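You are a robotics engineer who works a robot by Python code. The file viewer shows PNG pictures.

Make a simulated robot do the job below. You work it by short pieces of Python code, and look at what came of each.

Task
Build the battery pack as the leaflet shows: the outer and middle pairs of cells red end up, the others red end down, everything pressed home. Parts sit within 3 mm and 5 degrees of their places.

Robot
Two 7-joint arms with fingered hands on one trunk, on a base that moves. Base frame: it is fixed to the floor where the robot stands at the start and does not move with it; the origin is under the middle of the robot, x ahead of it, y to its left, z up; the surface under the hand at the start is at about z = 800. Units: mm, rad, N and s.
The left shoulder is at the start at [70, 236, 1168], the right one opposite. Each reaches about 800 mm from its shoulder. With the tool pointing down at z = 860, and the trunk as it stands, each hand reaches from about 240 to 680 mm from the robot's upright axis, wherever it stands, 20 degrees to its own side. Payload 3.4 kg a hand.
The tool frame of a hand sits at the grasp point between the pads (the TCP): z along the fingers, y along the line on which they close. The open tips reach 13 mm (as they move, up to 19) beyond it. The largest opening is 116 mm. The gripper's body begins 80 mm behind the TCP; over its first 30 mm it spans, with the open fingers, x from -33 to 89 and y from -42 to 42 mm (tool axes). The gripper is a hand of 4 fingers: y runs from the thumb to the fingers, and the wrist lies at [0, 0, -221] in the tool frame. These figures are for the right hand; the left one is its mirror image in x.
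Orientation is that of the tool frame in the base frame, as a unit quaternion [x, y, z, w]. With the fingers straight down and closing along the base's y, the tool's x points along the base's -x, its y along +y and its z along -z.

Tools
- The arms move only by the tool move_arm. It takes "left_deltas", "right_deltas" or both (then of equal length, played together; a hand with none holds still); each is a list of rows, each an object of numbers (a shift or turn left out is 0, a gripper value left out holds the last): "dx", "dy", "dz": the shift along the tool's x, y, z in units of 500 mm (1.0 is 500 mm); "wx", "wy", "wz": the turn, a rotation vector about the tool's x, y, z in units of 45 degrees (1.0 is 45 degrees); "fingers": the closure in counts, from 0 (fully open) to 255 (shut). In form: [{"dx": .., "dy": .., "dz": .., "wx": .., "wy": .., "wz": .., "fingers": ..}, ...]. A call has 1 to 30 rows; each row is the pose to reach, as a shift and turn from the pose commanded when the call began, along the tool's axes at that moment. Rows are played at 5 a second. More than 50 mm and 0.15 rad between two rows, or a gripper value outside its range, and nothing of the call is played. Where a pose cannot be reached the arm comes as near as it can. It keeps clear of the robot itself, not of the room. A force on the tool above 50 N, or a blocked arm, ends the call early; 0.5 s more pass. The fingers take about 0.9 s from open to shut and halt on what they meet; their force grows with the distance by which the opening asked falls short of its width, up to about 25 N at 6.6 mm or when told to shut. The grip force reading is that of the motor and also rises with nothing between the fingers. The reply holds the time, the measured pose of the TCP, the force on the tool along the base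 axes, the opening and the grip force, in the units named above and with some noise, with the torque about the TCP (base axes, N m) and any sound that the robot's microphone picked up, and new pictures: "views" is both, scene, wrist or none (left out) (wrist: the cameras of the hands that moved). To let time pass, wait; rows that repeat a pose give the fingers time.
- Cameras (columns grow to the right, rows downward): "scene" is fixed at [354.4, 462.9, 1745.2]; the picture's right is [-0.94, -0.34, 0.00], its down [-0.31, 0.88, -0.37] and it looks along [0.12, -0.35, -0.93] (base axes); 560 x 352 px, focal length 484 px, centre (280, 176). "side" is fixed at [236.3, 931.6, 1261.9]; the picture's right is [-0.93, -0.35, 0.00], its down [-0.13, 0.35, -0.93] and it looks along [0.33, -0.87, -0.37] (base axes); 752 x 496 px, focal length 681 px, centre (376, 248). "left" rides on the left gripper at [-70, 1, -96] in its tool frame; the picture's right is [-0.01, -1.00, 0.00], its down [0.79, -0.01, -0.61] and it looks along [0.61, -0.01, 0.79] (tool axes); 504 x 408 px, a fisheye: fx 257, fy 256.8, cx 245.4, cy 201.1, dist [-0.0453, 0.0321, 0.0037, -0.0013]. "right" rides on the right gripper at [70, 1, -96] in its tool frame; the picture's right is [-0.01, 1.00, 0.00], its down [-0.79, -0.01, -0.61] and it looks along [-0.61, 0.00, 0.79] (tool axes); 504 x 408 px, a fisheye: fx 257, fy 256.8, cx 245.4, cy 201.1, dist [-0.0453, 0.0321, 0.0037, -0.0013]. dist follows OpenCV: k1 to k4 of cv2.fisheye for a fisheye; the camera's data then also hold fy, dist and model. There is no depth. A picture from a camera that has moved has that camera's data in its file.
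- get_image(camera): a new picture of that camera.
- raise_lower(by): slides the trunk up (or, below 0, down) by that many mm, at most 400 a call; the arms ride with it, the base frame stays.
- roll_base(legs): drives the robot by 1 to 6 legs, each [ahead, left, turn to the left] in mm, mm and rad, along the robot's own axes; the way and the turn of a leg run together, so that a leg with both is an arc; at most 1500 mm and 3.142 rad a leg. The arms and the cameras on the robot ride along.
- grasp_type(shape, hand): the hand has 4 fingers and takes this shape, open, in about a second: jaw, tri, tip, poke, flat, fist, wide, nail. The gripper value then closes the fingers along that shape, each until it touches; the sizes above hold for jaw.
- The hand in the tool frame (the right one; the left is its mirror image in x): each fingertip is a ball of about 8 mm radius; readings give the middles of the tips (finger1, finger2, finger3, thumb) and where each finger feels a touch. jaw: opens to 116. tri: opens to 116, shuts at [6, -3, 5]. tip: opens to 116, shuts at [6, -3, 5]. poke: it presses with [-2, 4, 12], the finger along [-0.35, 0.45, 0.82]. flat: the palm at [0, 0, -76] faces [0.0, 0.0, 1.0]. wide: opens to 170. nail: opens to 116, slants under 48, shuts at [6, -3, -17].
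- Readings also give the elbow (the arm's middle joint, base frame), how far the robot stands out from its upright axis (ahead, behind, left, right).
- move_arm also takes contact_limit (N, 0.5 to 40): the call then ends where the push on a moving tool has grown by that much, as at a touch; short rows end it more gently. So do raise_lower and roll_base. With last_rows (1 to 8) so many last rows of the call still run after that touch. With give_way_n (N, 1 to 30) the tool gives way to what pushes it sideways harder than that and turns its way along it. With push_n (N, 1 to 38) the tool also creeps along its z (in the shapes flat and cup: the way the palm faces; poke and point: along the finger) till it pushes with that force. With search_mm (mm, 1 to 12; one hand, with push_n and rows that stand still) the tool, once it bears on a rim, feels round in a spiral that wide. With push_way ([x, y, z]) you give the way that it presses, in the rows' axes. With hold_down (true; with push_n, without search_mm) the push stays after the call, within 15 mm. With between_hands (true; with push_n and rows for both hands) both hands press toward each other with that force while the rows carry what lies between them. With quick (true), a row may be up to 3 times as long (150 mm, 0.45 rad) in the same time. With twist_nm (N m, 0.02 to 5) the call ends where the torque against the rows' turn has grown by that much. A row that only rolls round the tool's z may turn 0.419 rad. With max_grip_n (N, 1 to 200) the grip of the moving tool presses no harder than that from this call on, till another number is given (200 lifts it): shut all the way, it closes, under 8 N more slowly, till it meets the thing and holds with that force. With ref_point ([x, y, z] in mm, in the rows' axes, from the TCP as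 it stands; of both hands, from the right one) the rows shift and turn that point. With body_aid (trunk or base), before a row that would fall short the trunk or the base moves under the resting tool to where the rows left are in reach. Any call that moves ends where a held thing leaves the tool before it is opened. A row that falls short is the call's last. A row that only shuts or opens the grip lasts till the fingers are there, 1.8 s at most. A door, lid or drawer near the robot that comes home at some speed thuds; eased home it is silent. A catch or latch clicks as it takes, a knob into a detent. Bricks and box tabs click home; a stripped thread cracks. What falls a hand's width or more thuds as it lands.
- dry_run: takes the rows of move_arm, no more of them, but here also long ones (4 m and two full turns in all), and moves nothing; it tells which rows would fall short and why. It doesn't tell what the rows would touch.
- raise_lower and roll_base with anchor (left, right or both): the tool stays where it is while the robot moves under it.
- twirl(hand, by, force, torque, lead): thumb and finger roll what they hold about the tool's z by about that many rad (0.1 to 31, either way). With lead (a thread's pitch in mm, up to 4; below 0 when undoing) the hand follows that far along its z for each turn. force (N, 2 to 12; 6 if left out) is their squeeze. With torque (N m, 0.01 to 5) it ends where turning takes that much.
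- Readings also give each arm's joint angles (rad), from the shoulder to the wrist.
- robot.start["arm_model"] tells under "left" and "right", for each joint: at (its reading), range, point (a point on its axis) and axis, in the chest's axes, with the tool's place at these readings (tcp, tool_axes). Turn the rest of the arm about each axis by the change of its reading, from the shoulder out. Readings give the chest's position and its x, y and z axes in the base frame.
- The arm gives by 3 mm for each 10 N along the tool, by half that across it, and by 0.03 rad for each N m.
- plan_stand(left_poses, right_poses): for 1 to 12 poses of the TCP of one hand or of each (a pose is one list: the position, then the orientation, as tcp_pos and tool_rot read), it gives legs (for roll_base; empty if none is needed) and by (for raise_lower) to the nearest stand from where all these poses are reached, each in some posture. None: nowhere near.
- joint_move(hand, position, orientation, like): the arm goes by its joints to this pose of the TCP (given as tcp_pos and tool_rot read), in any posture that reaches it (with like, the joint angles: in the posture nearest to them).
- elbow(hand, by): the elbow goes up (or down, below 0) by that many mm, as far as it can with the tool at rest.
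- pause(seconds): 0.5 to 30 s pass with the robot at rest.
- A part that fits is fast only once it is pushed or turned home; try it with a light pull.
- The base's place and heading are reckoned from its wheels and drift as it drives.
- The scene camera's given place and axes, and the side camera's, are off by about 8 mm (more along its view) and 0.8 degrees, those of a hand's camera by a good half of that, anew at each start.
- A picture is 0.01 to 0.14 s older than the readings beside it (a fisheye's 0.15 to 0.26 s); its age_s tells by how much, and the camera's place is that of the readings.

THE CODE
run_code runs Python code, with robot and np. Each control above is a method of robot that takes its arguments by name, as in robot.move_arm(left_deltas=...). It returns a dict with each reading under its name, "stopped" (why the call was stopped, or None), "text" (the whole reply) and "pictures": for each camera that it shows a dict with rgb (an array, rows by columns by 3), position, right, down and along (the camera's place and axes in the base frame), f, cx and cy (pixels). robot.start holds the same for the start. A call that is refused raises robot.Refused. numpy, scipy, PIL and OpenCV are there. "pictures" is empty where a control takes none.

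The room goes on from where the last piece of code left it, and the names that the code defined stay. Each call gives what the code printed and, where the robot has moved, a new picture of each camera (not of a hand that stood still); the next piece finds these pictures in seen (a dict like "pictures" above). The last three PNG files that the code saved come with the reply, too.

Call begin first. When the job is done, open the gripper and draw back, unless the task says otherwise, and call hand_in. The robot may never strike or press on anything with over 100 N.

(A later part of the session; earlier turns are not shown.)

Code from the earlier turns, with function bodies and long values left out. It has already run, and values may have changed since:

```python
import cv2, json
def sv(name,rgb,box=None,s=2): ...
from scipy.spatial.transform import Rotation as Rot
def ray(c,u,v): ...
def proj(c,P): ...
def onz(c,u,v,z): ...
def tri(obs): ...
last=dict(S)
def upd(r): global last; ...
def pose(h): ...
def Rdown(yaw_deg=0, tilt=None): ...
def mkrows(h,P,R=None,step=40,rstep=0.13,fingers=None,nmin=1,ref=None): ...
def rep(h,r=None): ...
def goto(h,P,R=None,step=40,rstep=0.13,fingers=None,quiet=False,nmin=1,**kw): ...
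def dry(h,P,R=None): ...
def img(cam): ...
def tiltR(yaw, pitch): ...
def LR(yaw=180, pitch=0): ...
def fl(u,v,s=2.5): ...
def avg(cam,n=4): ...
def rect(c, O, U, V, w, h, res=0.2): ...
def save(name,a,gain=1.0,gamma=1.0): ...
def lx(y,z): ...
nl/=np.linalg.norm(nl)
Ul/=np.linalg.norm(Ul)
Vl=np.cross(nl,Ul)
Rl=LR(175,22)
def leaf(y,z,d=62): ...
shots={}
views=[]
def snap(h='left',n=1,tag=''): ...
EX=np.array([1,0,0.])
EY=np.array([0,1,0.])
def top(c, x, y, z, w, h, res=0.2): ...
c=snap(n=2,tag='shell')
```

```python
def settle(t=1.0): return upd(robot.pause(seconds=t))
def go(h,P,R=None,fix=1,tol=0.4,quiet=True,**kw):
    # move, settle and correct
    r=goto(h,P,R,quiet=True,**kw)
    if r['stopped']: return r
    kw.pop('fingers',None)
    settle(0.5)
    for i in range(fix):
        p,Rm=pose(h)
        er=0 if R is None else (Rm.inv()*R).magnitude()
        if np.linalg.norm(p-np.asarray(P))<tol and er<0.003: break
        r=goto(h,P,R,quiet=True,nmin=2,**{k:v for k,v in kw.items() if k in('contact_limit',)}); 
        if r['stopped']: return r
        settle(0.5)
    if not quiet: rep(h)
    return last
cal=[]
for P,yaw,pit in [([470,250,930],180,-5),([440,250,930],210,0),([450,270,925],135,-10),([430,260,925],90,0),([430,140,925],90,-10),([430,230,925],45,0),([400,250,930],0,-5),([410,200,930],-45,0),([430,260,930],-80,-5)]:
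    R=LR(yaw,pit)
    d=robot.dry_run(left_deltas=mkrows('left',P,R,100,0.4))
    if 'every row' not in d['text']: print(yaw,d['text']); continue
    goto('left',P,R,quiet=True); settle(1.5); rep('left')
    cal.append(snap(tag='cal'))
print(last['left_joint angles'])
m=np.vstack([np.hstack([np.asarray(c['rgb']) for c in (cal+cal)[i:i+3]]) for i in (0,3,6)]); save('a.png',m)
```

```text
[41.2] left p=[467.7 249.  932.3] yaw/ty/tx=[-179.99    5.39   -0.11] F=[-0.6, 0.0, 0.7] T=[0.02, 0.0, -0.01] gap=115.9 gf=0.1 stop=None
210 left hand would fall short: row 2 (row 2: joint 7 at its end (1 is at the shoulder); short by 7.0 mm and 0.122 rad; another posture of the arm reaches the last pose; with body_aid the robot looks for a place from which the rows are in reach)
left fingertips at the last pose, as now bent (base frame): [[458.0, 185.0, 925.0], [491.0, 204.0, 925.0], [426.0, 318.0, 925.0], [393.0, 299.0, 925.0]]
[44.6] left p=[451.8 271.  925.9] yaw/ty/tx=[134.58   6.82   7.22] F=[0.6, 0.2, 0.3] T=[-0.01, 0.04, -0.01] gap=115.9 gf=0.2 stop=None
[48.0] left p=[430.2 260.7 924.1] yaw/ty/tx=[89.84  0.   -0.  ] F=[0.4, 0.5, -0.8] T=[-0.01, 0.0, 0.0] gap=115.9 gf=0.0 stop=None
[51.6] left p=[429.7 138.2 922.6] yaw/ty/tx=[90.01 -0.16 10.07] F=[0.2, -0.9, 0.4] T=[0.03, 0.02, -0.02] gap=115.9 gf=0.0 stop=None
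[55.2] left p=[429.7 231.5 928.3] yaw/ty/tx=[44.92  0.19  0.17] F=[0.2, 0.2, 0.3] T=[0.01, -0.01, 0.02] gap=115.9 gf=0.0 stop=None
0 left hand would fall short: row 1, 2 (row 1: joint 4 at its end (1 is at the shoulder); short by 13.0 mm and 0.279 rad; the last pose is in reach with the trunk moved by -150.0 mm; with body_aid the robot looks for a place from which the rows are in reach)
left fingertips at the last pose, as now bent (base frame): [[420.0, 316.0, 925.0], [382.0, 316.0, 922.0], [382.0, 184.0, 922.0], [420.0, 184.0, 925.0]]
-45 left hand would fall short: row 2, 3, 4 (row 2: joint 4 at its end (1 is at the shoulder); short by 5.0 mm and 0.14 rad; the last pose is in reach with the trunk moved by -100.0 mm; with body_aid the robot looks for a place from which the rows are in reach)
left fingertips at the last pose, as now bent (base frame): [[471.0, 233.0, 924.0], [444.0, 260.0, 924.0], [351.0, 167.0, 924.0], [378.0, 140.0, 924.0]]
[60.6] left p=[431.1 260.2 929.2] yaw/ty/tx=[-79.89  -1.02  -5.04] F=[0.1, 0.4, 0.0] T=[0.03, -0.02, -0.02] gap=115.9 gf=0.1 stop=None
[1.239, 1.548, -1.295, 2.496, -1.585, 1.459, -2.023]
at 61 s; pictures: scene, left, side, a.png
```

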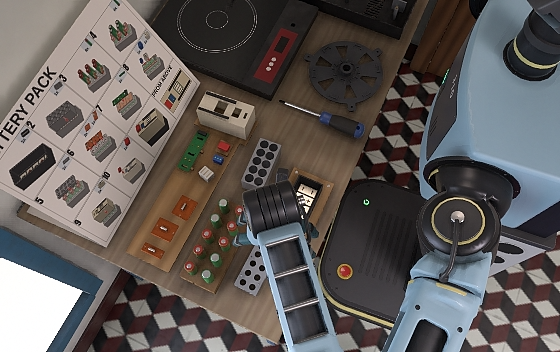

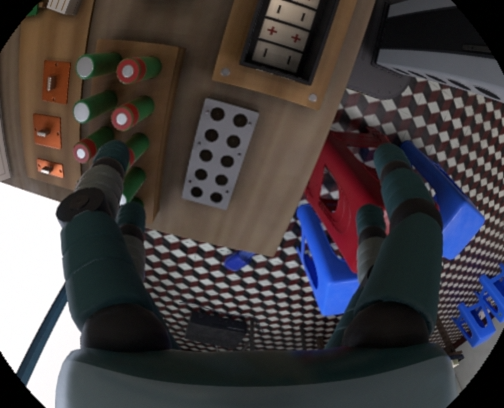

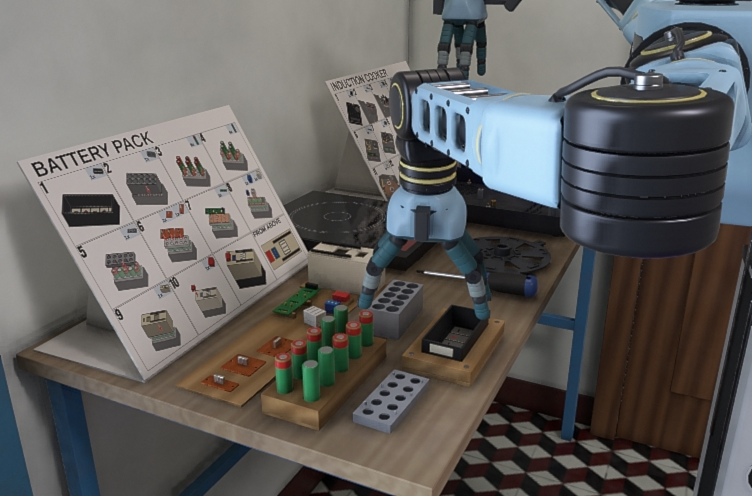

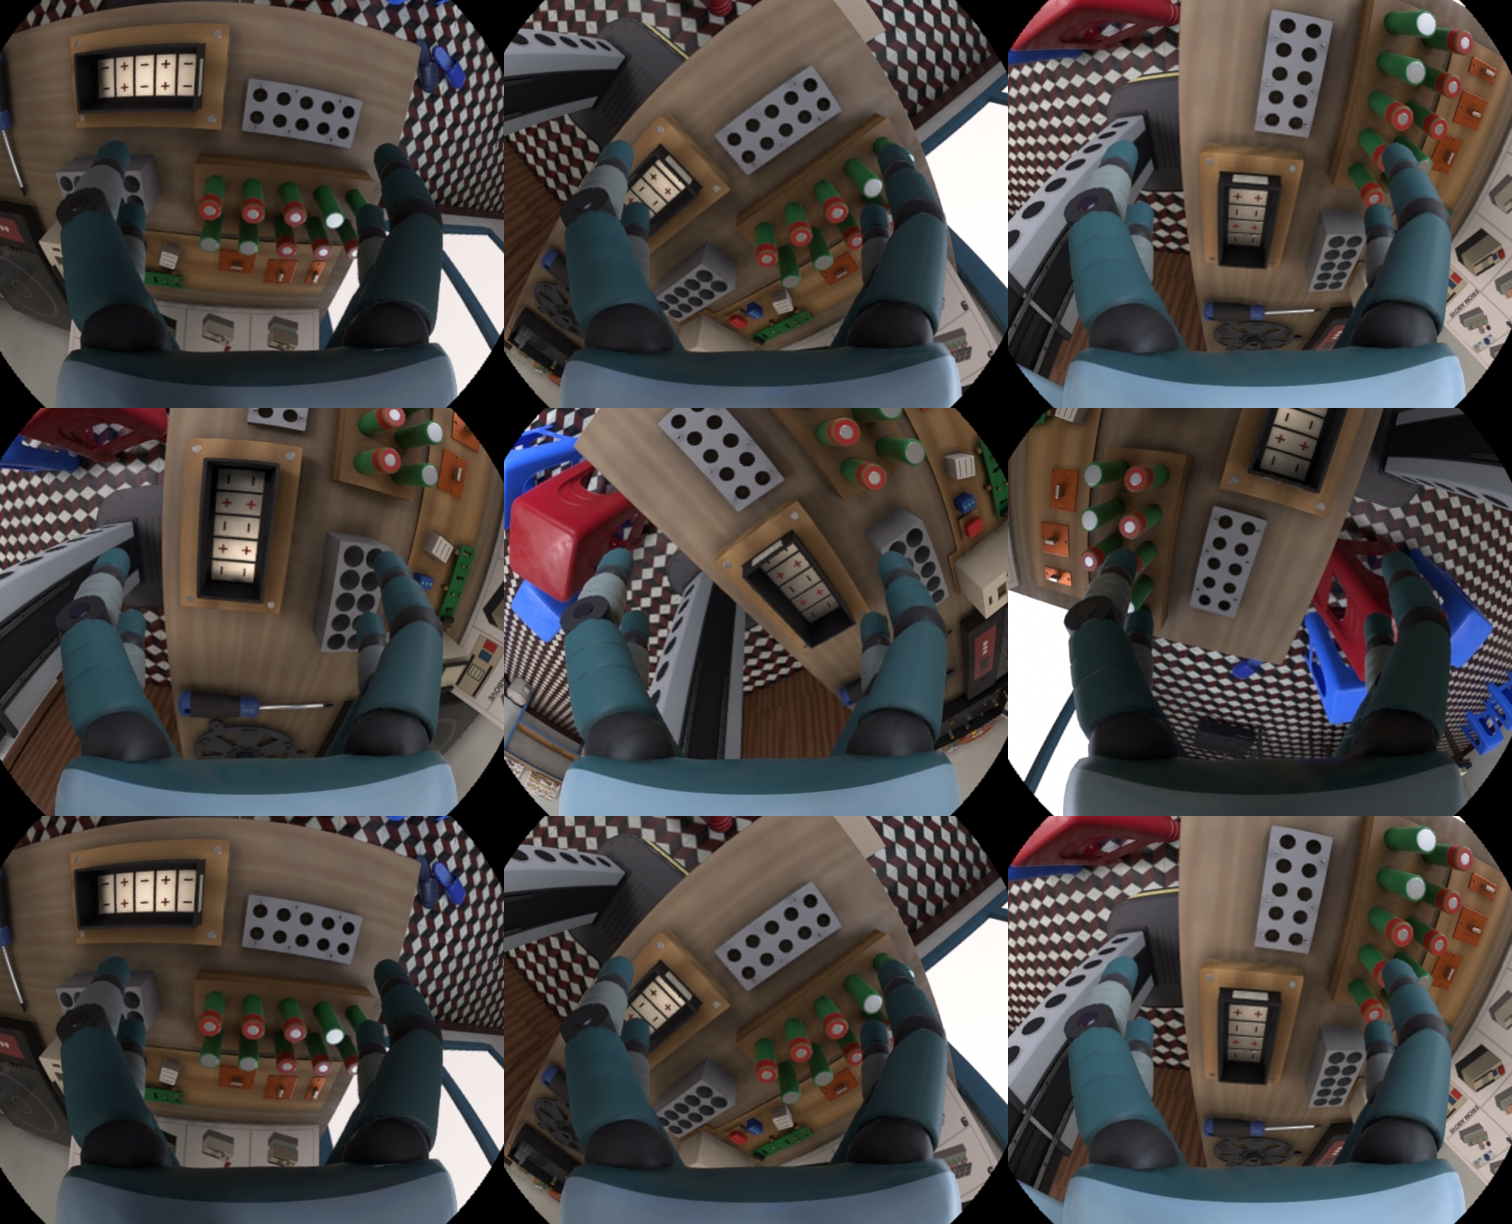

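```python
from scipy import ndimage as ndi
from scipy.optimize import least_squares
def t2w(px,py,x,y,w,h,res): return np.array([x+h/2-py*res,y+w/2-px*res])
feat={}
for i,(a,b) in enumerate([(414,191),(573,210),(729,229),(885,248),(1041,267),(397,348),(553,366),(710,386),(867,404),(1023,423)]):
    feat['uh%d'%i]=(np.r_[t2w(a,b,440,315,160,110,0.13),812],'dark',6)
for i,(a,b) in enumerate([(227,293),(440,311),(654,331),(868,351),(1079,370),(209,520),(422,539),(634,556),(847,575),(1059,594)]):
    feat['ce%d'%i]=(np.r_[t2w(a,b,545,290,200,140,0.16),868],'grey',4 if i in(0,1,2,7,8,9) else 7.5)
cs=views[5]
def re_z(c,xy,z0,z1):
    p=np.r_[xy,z0];d=p-c['position'];return c['position']+d*(z1-c['position'][2])/d[2]
for i,(a,b) in enumerate([(396,718),(602,736),(387,823),(594,840)]):
    feat['pl%d'%i]=(re_z(cs,t2w(a,b,450,145,200,200,0.17),840,808),'red',4)
for i,(a,b) in enumerate([(590,102),(711,105),(832,108),(588,224),(709,227),(829,230),(950,233)]):
    feat['lh%d'%i]=(np.r_[t2w(a,b,450,145,200,200,0.17),840],'dark',9)
def detect(c,P,kind,rad,srch=7,res=0.15,dbg=None):
    uv=proj(c,P)
    if not(8<uv[0]<496 and 8<uv[1]<340): return None
    W=2*(rad+srch+2)
    a=top(c,P[0],P[1],P[2],W,W,res)
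    a=cv2.GaussianBlur(a,(0,0),2)
    R_,G_,B_=a[...,0],a[...,1],a[...,2]; g=a.mean(2)
    if kind=='dark': s=-g; lo,hi=np.percentile(s,[25,92])
    elif kind=='grey':
        mn=a.min(2);mx=a.max(2); s=mn-0.6*mx; lo,hi=np.percentile(s,[30,97])
    elif kind=='red': s=(R_-G_)/(g+20); lo,hi=np.percentile(s,[40,99])
    elif kind=='bright': s=B_; lo,hi=np.percentile(s,[40,98])
    m=s>(lo+hi)/2
    m=ndi.binary_fill_holes(m)
    lab,n=ndi.label(m); best=None
    for k in range(1,n+1):
        yy,xx=np.nonzero(lab==k)
        if xx.min()==0 or yy.min()==0 or xx.max()==m.shape[1]-1 or yy.max()==m.shape[0]-1: continue
        area=len(xx)*res*res
        if kind!='red':
            if not 0.6<area/(np.pi*rad*rad)<1.45: continue
            ev=np.linalg.eigvalsh(np.cov(xx,yy))
            if ev[1]/ev[0]>1.25: continue
        elif not 8<area<45: continue
        q=t2w(xx.mean()+0.5,yy.mean()+0.5,P[0],P[1],W,W,res)
        d=np.linalg.norm(q-P[:2])
        if d<srch and(best is None or d<best[0]): best=(d,q,np.sqrt(area/np.pi))
    if best is None: return None
    return proj(c,np.r_[best[1],P[2]]),best[1],best[2]
# nominal mount
def mount(c):
    R=c['R'];return R.inv().apply(c['position']-c['tcp']),R.inv()*Rot.from_matrix(np.stack([c['right'],c['down'],c['along']],1))
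for c in views[3:]:
    a,b=mount(c); print(a,b.as_rotvec()*57.3)
obs=[]
for vi,c in enumerate(views):
    if vi<3: continue
    k=0
    for n,(P,kind,rad) in feat.items():
        d=detect(c,P,kind,rad)
        if d is not None: obs.append((vi,n,d[0])); k+=1
    print(vi,k)
```

```text
[-67.26   1.63 -96.21] [-29.24  29.29 -86.84]
[-70.42  -0.22 -97.27] [-29.19  29.39 -87.08]
[-69.31  -0.04 -96.75] [-29.11  29.48 -86.95]
[-69.46  -1.2  -95.4 ] [-29.12  29.53 -86.85]
[-70.06   0.84 -95.26] [-29.04  29.45 -86.96]
[-70.1   1.6 -95.6] [-29.03  29.38 -86.98]
[-69.99   1.41 -95.64] [-29.3   29.47 -86.96]
[-70.68   1.08 -94.62] [-29.16  29.56 -87.05]
[-70.08   0.31 -96.21] [-29.18  29.33 -86.97]
3 25
4 28
5 22
6 21
7 26
8 16
9 11
10 3
11 5
at 61 s; pictures: none, as the robot has not moved
```

```python
M0p=np.array([-70,1,-96.]);M0R=Rot.from_rotvec(np.mean([mount(c)[1].as_rotvec() for c in views[3:]],0))
def camfrom(c,x,src):
    if src=='cam':
        Rc=Rot.from_matrix(np.stack([c['right'],c['down'],c['along']],1));pc=c['position']
    else:
        Rc=c['R']*M0R;pc=c['tcp']+c['R'].apply(M0p)
    d=dict(c); d['position']=pc+Rc.apply(x[:3]); Mx=(Rc*Rot.from_rotvec(x[3:6]/1000)).as_matrix()
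    d['right'],d['down'],d['along']=Mx[:,0],Mx[:,1],Mx[:,2]; return d
names=list(feat)
def ba(obs,src,free=False,x0=None):
    vis=sorted({o[0] for o in obs})
    P0=np.array([feat[n][0] for n in names])
    def un(x):
        cams={}
        for j,vi in enumerate(vis):
            c=camfrom(views[vi],x[:6],src)
            if free: c=camfrom(c,x[6+3*len(names)+6*j:][:6],'cam')
            cams[vi]=c
        return cams,P0+x[6:6+3*len(names)].reshape(-1,3)
    by={vi:([names.index(o[1]) for o in obs if o[0]==vi],np.array([o[2] for o in obs if o[0]==vi])) for vi in vis}
    def f(x):
        cams,P=un(x)
        r=[((proj(cams[vi],P[by[vi][0]])-by[vi][1])/0.2).ravel() for vi in vis]
        r+= [x[:3]/4,x[3:6]/8,x[6:6+3*len(names)]/15]
        if free: r.append((x[6+3*len(names):].reshape(-1,6)/[1,1,1,2,2,2]).ravel())
        return np.concatenate(r)
    n=6+3*len(names)+(6*len(vis) if free else 0)
    s=least_squares(f,np.zeros(n),loss='soft_l1')
    cams,P=un(s.x); r=f(s.x)[:2*len(obs)]*0.2
    print(src,free,'rms',np.sqrt(np.mean(r**2)),'med',np.median(abs(r)),'mount',s.x[:6])
    return s.x,cams,P
for src in('cam','tcp'):
    x,cams,P=ba(obs,src)
    x,cams,P=ba(obs,src,True); print(x[6+3*len(names):].reshape(-1,6))
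```

```text
cam False rms 0.5510736145213135 med 0.23906284716011328 mount [-2.54 -1.51  5.91  2.01 -7.7   1.51]
cam True rms 0.04853545529957837 med 0.024242349592313417 mount [ -1.39   0.78   2.12   1.27 -11.81  -1.36]
[[ 1.14 -0.27 -1.13 -0.11  1.01 -1.15]
 [-0.01 -0.16  0.61  0.29 -0.94  1.18]
 [-0.79 -0.16 -0.12  0.91 -0.17  0.95]
 [-0.82  0.09 -0.01 -1.5  -0.72 -1.1 ]
 [ 0.14  0.09  0.31  0.27  0.45 -0.11]
 [ 0.03 -0.02 -0.33  0.37 -0.62  0.48]
 [ 0.32 -0.28 -0.24  0.26  0.22 -0.17]
 [ 0.11  0.29  0.05 -0.27  0.05 -0.13]
 [-0.15  0.51  0.92 -0.36  0.28 -0.06]]
tcp False rms 0.5354132875671677 med 0.2377570028052105 mount [ -0.46   1.34   3.01   2.9  -16.84  -5.75]
tcp True rms 0.05027623803573559 med 0.027317770924582874 mount [ -1.23   1.08   2.68   1.57 -10.83  -3.99]
[[-0.23  0.95 -0.19 -0.42 -1.55 -0.14]
 [ 0.17 -0.18 -1.04  0.71 -1.02 -1.01]
 [ 0.01  0.71 -0.57  0.28  0.69  1.36]
 [ 0.66 -0.01  0.54 -2.27  0.18  0.74]
 [-0.31 -0.14  0.85  1.25  1.05  0.17]
 [-0.56 -0.06 -0.    0.83 -0.68  0.53]
 [-0.14 -0.36 -0.09 -0.83  0.21 -1.23]
 [ 0.21 -0.48  0.41 -0.12  0.2  -0.83]
 [ 0.15 -0.05  0.13  0.11  0.21  0.14]]
at 61 s; pictures: none, as the robot has not moved
```

```python
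MOUNT={'left':np.array([-1.3,0.9,2.4,1.4,-11.3,-2.5])}
MAPP={n:P[i].copy() for i,n in enumerate(names)}
goto('left',[480,270,970],LR(0,0))
goto('left',[480,270,970],LR(90,0))
r=upd(robot.roll_base(legs=[[-25,0,0]])); print(r['robot x, y, heading'])
def fing(h,v,n=1,**kw):
    return upd(robot.move_arm(**{h+'_deltas':[{'fingers':v}]*n},**kw))
ims=[]
FT={}
for shape in ['jaw','tri','tip','nail']:
    upd(robot.grasp_type(shape=shape,hand='left'))
    print(shape)
    for v in [0,100,150,180,200,220,240,255]:
        fing('left',v,2)
        FT[shape,v]=(last['left_finger_gap'],last['left_fingertips'])
        print(v,last['left_finger_gap'],last['left_finger_force'],last['left_fingertips'])
        if v in(200,):
            ims.append(img('left')['rgb']); ims.append(img('side')['rgb'][0:408,150:654])
    fing('left',0)
save('a.png',np.vstack([np.hstack(ims[0::2]),np.hstack(ims[1::2])]))
```

```text
[63.4] left p=[478.6 270.7 969.9] yaw/ty/tx=[-0.   -0.11 -0.23] F=[-0.4, 0.9, 0.2] T=[0.02, -0.03, 0.0] gap=115.9 gf=0.1 stop=None
[66.5] left p=[481.4 268.7 969.3] yaw/ty/tx=[89.92  0.32 -0.16] F=[-0.4, -0.4, -0.1] T=[0.0, 0.0, -0.01] gap=115.9 gf=0.0 stop=None
[94.4, 1.2, 0.005]
jaw
0 115.9 0.1 [[-18.4, 65.9, 5.6], [19.0, 65.5, 4.8], [19.9, -66.2, 4.5], [-19.5, -65.9, 4.8]]
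100 71.4 0.1 [[-19.0, 43.2, 4.4], [19.7, 43.1, 4.8], [19.1, -43.2, 4.5], [-19.1, -43.5, 5.0]]
150 47.3 0.1 [[-19.0, 30.5, 5.1], [18.8, 32.5, 5.2], [18.3, -31.3, 5.5], [-19.8, -31.9, 5.1]]
180 33.7 0.0 [[-18.6, 25.3, 4.3], [18.9, 24.6, 5.3], [18.7, -24.2, 5.0], [-19.2, -25.6, 5.0]]
200 23.4 0.0 [[-19.3, 19.0, 4.8], [18.7, 18.9, 4.6], [18.3, -19.2, 5.6], [-19.0, -20.0, 5.6]]
220 16.6 0.1 [[-18.2, 15.1, 3.6], [19.6, 15.2, 4.4], [19.7, -15.5, 3.9], [-19.3, -16.7, 4.3]]
240 6.1 0.0 [[-19.6, 9.9, 4.0], [18.6, 9.9, 4.8], [19.8, -10.5, 3.8], [-19.0, -10.6, 5.0]]
255 0.0 25.3 [[-19.0, 4.5, 4.2], [19.4, 3.7, 4.3], [18.4, -4.6, 3.1], [-19.0, -4.1, 4.0]]
tri
0 115.3 0.2 [[-19.3, 65.0, 5.2], [19.1, 66.2, 4.9], [19.3, -64.8, 4.7], [-19.1, -66.1, 4.6]]
100 70.3 0.0 [[-19.5, 42.9, 4.3], [19.4, 42.0, 4.9], [19.4, -42.5, 5.4], [-18.7, -42.4, 5.2]]
150 47.2 0.1 [[-18.7, 31.4, 4.6], [19.0, 32.2, 5.3], [19.3, -31.5, 4.7], [-18.7, -32.4, 4.9]]
180 27.3 0.1 [[-18.3, 16.4, 1.7], [19.5, 16.1, 2.1], [19.1, -16.2, 2.1], [-19.1, -19.6, 3.5]]
200 23.4 0.1 [[-19.2, 18.9, 4.0], [19.5, 19.0, 5.0], [18.8, -18.7, 4.1], [-18.5, -20.0, 5.2]]
220 16.5 0.0 [[-18.8, 15.0, 5.1], [18.6, 14.9, 4.0], [18.6, -15.1, 3.8], [-18.8, -15.2, 4.2]]
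240 7.1 0.1 [[-19.4, 11.6, 4.7], [19.8, 9.9, 4.2], [18.7, -12.0, 5.3], [-19.2, -11.8, 4.3]]
255 0.0 24.6 [[-18.5, 5.0, 4.1], [19.1, 5.4, 4.2], [19.2, -3.6, 4.3], [-18.5, -5.1, 3.9]]
tip
0 116.0 0.1 [[-18.7, 64.9, 4.7], [19.1, 66.4, 5.3], [19.0, -65.4, 5.5], [-19.1, -66.2, 5.1]]
100 69.9 0.0 [[-19.5, 43.0, 4.5], [19.2, 41.9, 4.5], [19.6, -42.9, 4.4], [-18.7, -42.1, 4.5]]
150 46.5 0.1 [[-19.4, 30.9, 4.7], [18.7, 30.8, 4.2], [19.2, -30.3, 5.3], [-18.7, -32.1, 5.1]]
180 32.7 0.1 [[-19.2, 22.2, 4.6], [18.5, 23.1, 3.3], [18.5, -23.6, 4.9], [-19.5, -25.4, 4.2]]
200 24.6 0.1 [[-18.5, 17.6, 3.9], [18.6, 19.0, 3.9], [19.1, -17.9, 3.4], [-18.6, -20.4, 4.4]]
220 16.7 0.0 [[-18.6, 13.0, 2.5], [18.8, 12.6, 2.6], [18.7, -13.2, 2.9], [-19.3, -14.9, 4.1]]
240 7.3 0.0 [[-19.4, 10.3, 4.0], [18.5, 10.7, 3.9], [18.8, -10.4, 4.9], [-19.1, -11.4, 3.2]]
255 0.0 24.8 [[-19.0, 5.5, 3.6], [18.8, 4.8, 2.6], [19.0, -4.0, 3.7], [-19.1, -5.0, 3.3]]
nail
0 115.8 0.0 [[-18.9, 66.0, 5.4], [18.3, 66.0, 5.9], [19.3, -65.7, 5.1], [-18.7, -66.1, 4.8]]
100 70.5 0.0 [[-19.3, 43.0, 3.5], [18.4, 42.6, 2.9], [18.8, -43.3, 2.8], [-19.4, -43.2, 3.9]]
150 48.2 0.1 [[-18.5, 27.4, -13.0], [18.7, 26.7, -14.0], [19.3, -28.0, -14.1], [-18.8, -27.8, -13.6]]
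180 33.5 0.0 [[-18.3, 25.2, -16.4], [19.2, 24.7, -16.7], [19.5, -23.6, -16.4], [-18.0, -24.5, -16.8]]
200 24.3 0.0 [[-18.3, 19.7, -17.3], [19.4, 18.5, -17.4], [18.8, -19.8, -17.3], [-19.1, -20.1, -17.8]]
220 15.1 0.1 [[-19.3, 17.0, -17.5], [18.8, 15.7, -16.7], [19.3, -15.4, -16.6], [-18.8, -15.8, -17.6]]
240 7.5 0.2 [[-18.9, 11.2, -18.8], [19.7, 10.8, -17.2], [18.4, -11.6, -17.9], [-18.7, -11.2, -17.7]]
255 0.0 25.5 [[-18.5, 4.4, -18.7], [18.3, 5.7, -19.5], [18.6, -5.7, -18.4], [-18.5, -3.7, -19.0]]
at 113 s; pictures: scene, right, left, side
```

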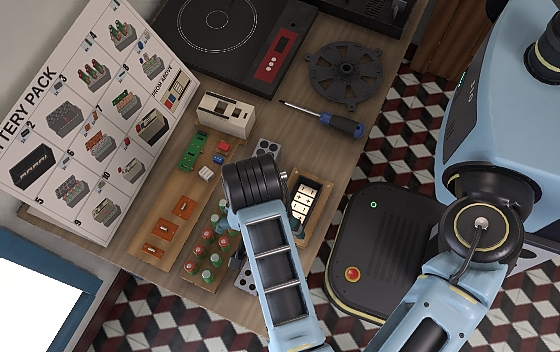

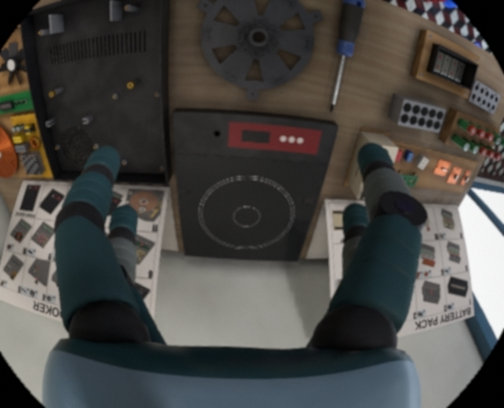

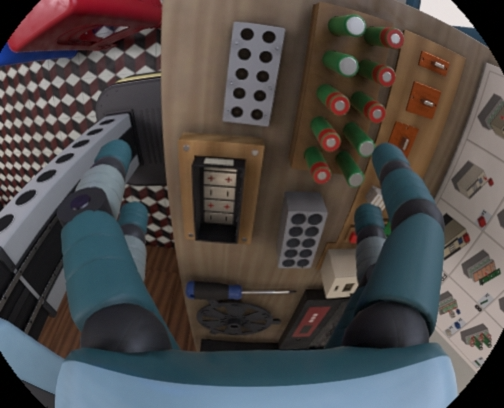

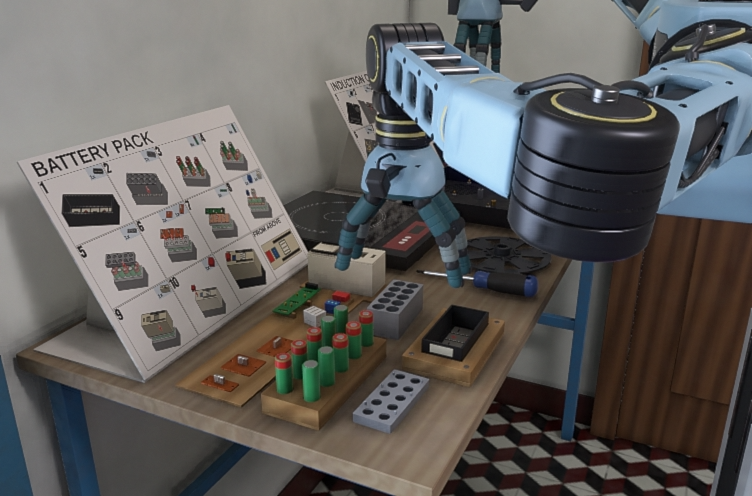

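View /workdir/runs/start0/a.png

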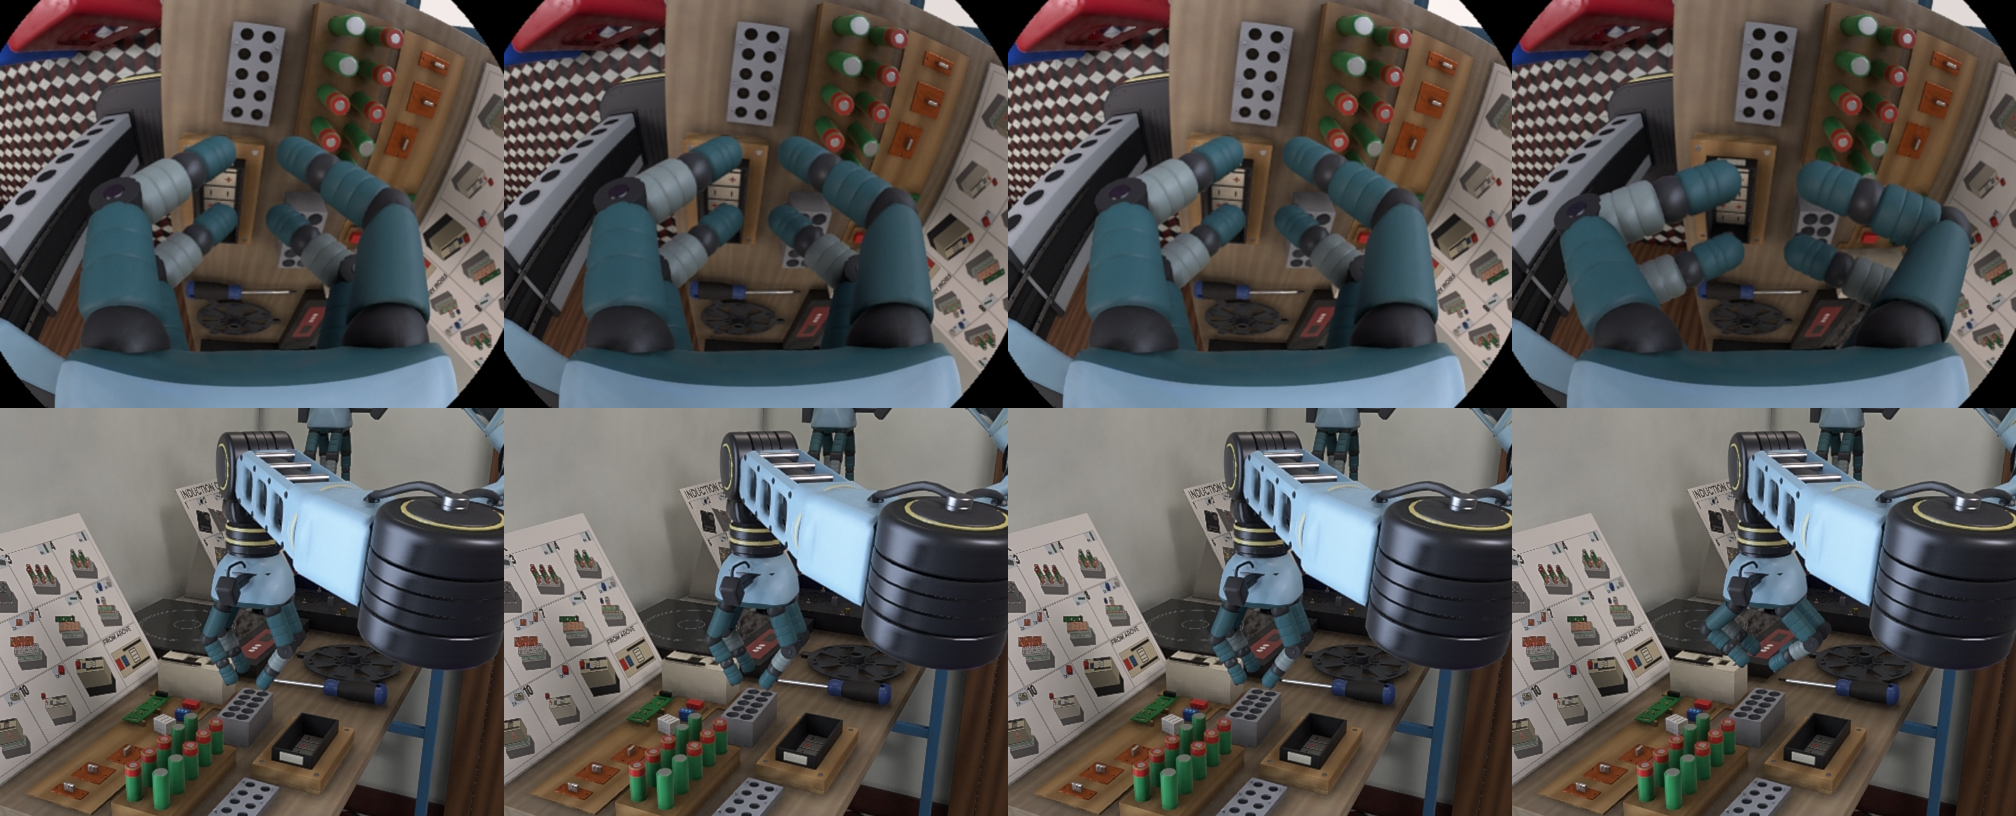

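```python
for n in names: print(n,MAPP[n])
def gridfit(ns,pitch=None):
    Q=np.array([MAPP[n] for n in ns]); 
    g=np.array([[0.5 if i<5 else -0.5, 2-(i%5)] for i in range(len(ns))])
    def f(x):
        c,s=np.cos(x[2]),np.sin(x[2]);a=g[:,0]*x[3];b=g[:,1]*x[4]
        return np.r_[x[0]+c*a-s*b-Q[:,0],x[1]+s*a+c*b-Q[:,1]]
    s=least_squares(f,[*Q[:,:2].mean(0),0,20,20]); print(s.x[:2],np.degrees(s.x[2]),s.x[3:],'rms',np.sqrt(np.mean(s.fun**2)),'z',Q[:,2].mean())
gridfit(['uh%d'%i for i in range(10)]);gridfit(['ce%d'%i for i in range(10)])
for vi in cams:
    out=[]
    for n in ['uh2','lh1','lh4','ce2','ce6']:
        d=detect(cams[vi],MAPP[n],feat[n][1],feat[n][2],srch=2)
        out.append(None if d is None else round(2*d[2],2))
    print(vi,out)
```

```text
uh0 [471.07 335.73 812.06]
uh1 [468.6  315.58 811.98]
uh2 [466.13 295.42 811.84]
uh3 [463.68 275.22 811.83]
uh4 [461.29 255.01 811.68]
uh5 [450.9  338.23 811.97]
uh6 [448.44 318.09 811.87]
uh7 [445.98 297.92 811.68]
uh8 [443.49 277.73 811.74]
uh9 [440.98 257.5  811.65]
ce0 [567.27 349.83 869.75]
ce1 [564.55 316.27 869.5 ]
ce2 [561.58 282.64 869.56]
ce3 [558.69 249.15 869.65]
ce4 [555.47 215.51 869.98]
ce5 [532.1  353.03 869.67]
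ce6 [529.02 319.41 869.75]
ce7 [525.92 285.74 869.71]
ce8 [523.07 252.05 869.52]
ce9 [520.19 218.38 869.43]
pl0 [429.97 174.67 810.66]
pl1 [426.53 134.29 810.74]
pl2 [409.74 176.43 810.63]
pl3 [406.19 135.88 810.33]
lh0 [532.69 140.36 840.21]
lh1 [532.25 119.92 840.25]
lh2 [531.8   99.57 840.23]
lh3 [512.34 140.85 840.31]
lh4 [511.85 120.49 840.38]
lh5 [511.39 100.13 840.32]
lh6 [510.89  79.77 840.34]
[456.06 296.64] -6.972078326842483 [20.35 20.33] rms 0.02943339672881372 z 811.8291903225418
[543.79 284.2 ] -5.016257134544871 [35.58 33.75] rms 0.09148896563464073 z 869.6512901825708
3 [np.float64(12.12), np.float64(17.72), np.float64(17.85), np.float64(8.4), np.float64(14.63)]
4 [np.float64(12.05), None, np.float64(17.71), np.float64(8.34), np.float64(14.98)]
5 [None, np.float64(18.0), np.float64(18.04), None, None]
6 [np.float64(12.04), None, None, np.float64(8.36), np.float64(15.07)]
7 [np.float64(12.02), np.float64(17.7), np.float64(17.82), None, np.float64(15.08)]
8 [np.float64(12.12), np.float64(17.71), np.float64(17.8), np.float64(8.5), np.float64(14.9)]
9 [None, None, np.float64(18.02), None, None]
10 [np.float64(12.2), np.float64(17.83), None, None, None]
11 [np.float64(12.07), None, None, np.float64(8.58), None]
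at 113 s; pictures: none, as the robot has not moved
```

```python
def seg(A,B,step=2.0,trim=1.5):
    A=np.asarray(A,float);B=np.asarray(B,float);L=np.linalg.norm(B-A);T=(B-A)/L
    return A,B
class E:
    # an edge as a function of s in [0,1]
    pass
def S_(A,B,n,t0=0.06,t1=0.94):
    A=np.asarray(A,float);B=np.asarray(B,float);s=np.linspace(t0,t1,n)[:,None]
    T=(B-A)/np.linalg.norm(B-A)
    return A+s*(B-A),np.tile(T,(n,1))
def C_(c,r,n=16,a0=0,a1=2*np.pi):
    a=a0+(np.arange(n)+0.5)/n*(a1-a0)
    return np.asarray(c,float)+r*np.stack([np.cos(a),np.sin(a),0*a],1),np.stack([-np.sin(a),np.cos(a),0*a],1)
def RECT(cx,cy,z,w,l,nw=12,nl=24,sides='0123'):
    # w along x, l along y; sides 0:+x 1:+y 2:-x 3:-y
    c=[(cx+w/2,cy-l/2,z),(cx+w/2,cy+l/2,z),(cx-w/2,cy+l/2,z),(cx-w/2,cy-l/2,z)]
    return cat([S_(c[i],c[(i+1)%4],nl if i%2==0 else nw) for i in range(4) if str(i) in sides])
def cat(L): return np.vstack([a for a,b in L]),np.vstack([b for a,b in L])
def xf(PT,p,R): return R.apply(PT[0])+p,R.apply(PT[1])
def Rz(d): return Rot.from_euler('z',d,degrees=True)
def normals(c,P,T):
    u=proj(c,P);t=proj(c,P+0.2*T)-u;t/=np.linalg.norm(t,axis=1)[:,None]+1e-12
    return u,np.stack([t[:,1],-t[:,0]],1),t
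def findedges(c,P,T,srch=2.0,thr=3.0,mask=None):
    u,n,t=normals(c,P,T)
    s=np.arange(-srch-1.5,srch+1.51,0.25)
    im=np.asarray(c['rgb'],np.float32)
    prof=0
    for k in(-1,0,1):
        q=(u[:,None,:]+s[None,:,None]*n[:,None,:]+k*0.8*t[:,None,:]).astype(np.float32)
        prof=prof+cv2.remap(im,q[...,0],q[...,1],cv2.INTER_CUBIC,borderMode=cv2.BORDER_REPLICATE)/3
    g=np.linalg.norm(ndi.gaussian_filter1d(prof,2.0,axis=1,order=1,mode='nearest'),axis=2)*4/np.sqrt(3)
    pk=(g[:,1:-1]>g[:,:-2])&(g[:,1:-1]>=g[:,2:])&(abs(s[1:-1])<=srch)[None,:]
    sco=np.where(pk,g[:,1:-1]*np.exp(-0.5*(s[1:-1]/(0.7*srch))**2),0)
    i=sco.argmax(1)+1;ar=np.arange(len(u))
    a,b,d=g[ar,i-1],g[ar,i],g[ar,i+1]
    off=s[i]+0.25*0.5*(a-d)/np.minimum(a-2*b+d,-1e-6)
    H,W=im.shape[:2]
    ok=(sco.max(1)>0)&(b>thr)&(u[:,0]>3)&(u[:,0]<W-4)&(u[:,1]>3)&(u[:,1]<H-4)
    if c.get('model')=='fisheye': ok&=(np.hypot(u[:,0]-c['cx'],u[:,1]-c['cy'])<272)&(u[:,1]<335)
    mask=c.get('mask') if mask is None else mask
    if mask is not None:
        ok&=~mask[np.clip(u[:,1].round().astype(int),0,H-1),np.clip(u[:,0].round().astype(int),0,W-1)]
    return u+off[:,None]*n,n,ok
def efit(build,x0,sig,srchs=(4,2.5,1.5,1.2),thr=3.0,xp=None,verbose=True,extra=None,fs=0.25):
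    # build(x) -> list of (cam,P,T[,valid]); sig: prior sigmas
    x=np.array(x0,float);xp=x.copy() if xp is None else np.array(xp,float);sig=np.asarray(sig,float)
    for sr in srchs:
        L=build(x); F=[]
        for it in L:
            q,n,ok=findedges(it[0],it[1],it[2],sr,thr)
            if len(it)>3: ok&=it[3]
            F.append((q,n,ok))
        sc_=max(fs,sr*0.22)
        def f(y):
            r=[(((proj(it[0],it[1][ok])-q[ok])*n[ok]).sum(1)) for it,(q,n,ok) in zip(build(y),F)]
            r=np.concatenate(r)/sc_
            r=np.sign(r)*np.sqrt(np.log1p(r*r))
            return np.r_[r*0.6,(y-xp)/sig,[] if extra is None else extra(y)]
        s=least_squares(f,x,x_scale=np.minimum(sig,1),max_nfev=25); x=s.x
    L=build(x)
    r=np.concatenate([(((proj(it[0],it[1][ok])-q[ok])*n[ok]).sum(1)) for it,(q,n,ok) in zip(L,F)])
    try: sd_=np.sqrt(np.diag(np.linalg.inv(s.jac.T@s.jac)))
    except: sd_=x*0
    efit.last=(L,F); efit.sd=sd_; efit.q=(len(r),float(np.median(abs(r))),float(np.mean(abs(r)<0.4)))
    if verbose: print('n',len(r),'med %.3f'%np.median(abs(r)),'inl %.2f'%np.mean(abs(r)<0.4),'x',x,'sd',sd_)
    return x
def overlay(items,box=None,s=4,gain=1.3,F=None,pad=15):
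    c=items[0][0]
    U=[proj(c,it[1]) for it in items]
    if box is None:
        A=np.vstack(U);H,W=np.asarray(c['rgb']).shape[:2]
        box=(max(0,int(A[:,0].min())-pad),max(0,int(A[:,1].min())-pad),min(W,int(A[:,0].max())+pad),min(H,int(A[:,1].max())+pad))
    im=np.clip(np.asarray(c['rgb'],np.float32)[box[1]:box[3],box[0]:box[2]]*gain,0,255)
    im=np.clip(cv2.resize(im,None,fx=s,fy=s,interpolation=cv2.INTER_CUBIC),0,255).astype(np.uint8).copy()
    for k,u in enumerate(U):
        for j,p in enumerate(u):
            col=[(255,255,0),(0,255,255),(255,0,255),(0,255,0)][k%4]
            if F is not None:
                q,n,ok=F[k]
                if not ok[j]: continue
                if abs((p-q[j])@n[j])>0.5: col=(255,0,0)
            cv2.circle(im,(int(((p[0]-box[0]+0.5)*s-0.5)*16),int(((p[1]-box[1]+0.5)*s-0.5)*16)),20,col,-1,cv2.LINE_AA,4)
    return im
def tile(ims,cols=2):
    H=max(i.shape[0] for i in ims);W=max(i.shape[1] for i in ims)
    ims=[np.pad(np.asarray(i,np.float32),((0,H-i.shape[0]),(0,W-i.shape[1]),(0,0))) for i in ims]
    while len(ims)%cols: ims.append(ims[0]*0)
    return np.vstack([np.hstack(ims[i:i+cols]) for i in range(0,len(ims),cols)])
_n=[0]
def show(a,gain=1.0,gamma=1.0):
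    _n[0]+=1; a=np.asarray(a,np.float32)
    m=max(a.shape[:2])
    if m>1500: a=cv2.resize(a,None,fx=1500/m,fy=1500/m,interpolation=cv2.INTER_AREA)
    save('p%03d.png'%_n[0],a,gain,gamma)
VS=[5,6,7,8,9,10,11]
# fixture
def bfix(x):
    PT=xf(cat([RECT(0,0,0,x[4],x[5],16,28)]+[C_((a*x[6]/2,b*x[7]/2,x[8]),x[9],10) for a in(-1,1) for b in(-1,1)]),x[:3],Rz(x[3]))
    return [(cams[v],*PT) for v in VS]
xfix=efit(bfix,[418.1,155.3,822,-5,92,150,75,132,0.5,3.3],[5]*10,(6,4,2.5,1.5,1.2))
show(tile([overlay([efit.last[0][i]],F=[efit.last[1][i]],s=3) for i in(0,3,4,5)]))
def bsh(x):
    PT=xf(cat([RECT(0,0,0,x[4],x[5],16,28),RECT(0,0,0,x[6],x[7],16,28)]),x[:3],Rz(x[3]))
    return [(cams[v],*PT) for v in VS]
xsh=efit(bsh,[418.1,155.3,841,-5,54,111,49,106],[3]*8,(2,1.5,1.2),thr=1.5)
show(tile([overlay([efit.last[0][i]],F=[efit.last[1][i]],s=4,gain=2) for i in(0,3,4,5)]))
```

```text
n 750 med 0.177 inl 0.79 x [418.16 155.58 822.3   -4.93  90.47 146.63  72.55 129.15   0.86   3.17] sd [0.03 0.05 0.13 0.03 0.08 0.11 0.14 0.13 0.17 0.04]
n 961 med 0.204 inl 0.74 x [418.12 155.2  840.53  -4.98  54.59 111.09  49.45 105.74] sd [0.02 0.04 0.1  0.04 0.06 0.11 0.07 0.09]
at 113 s; pictures: p001.png, p002.png
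```

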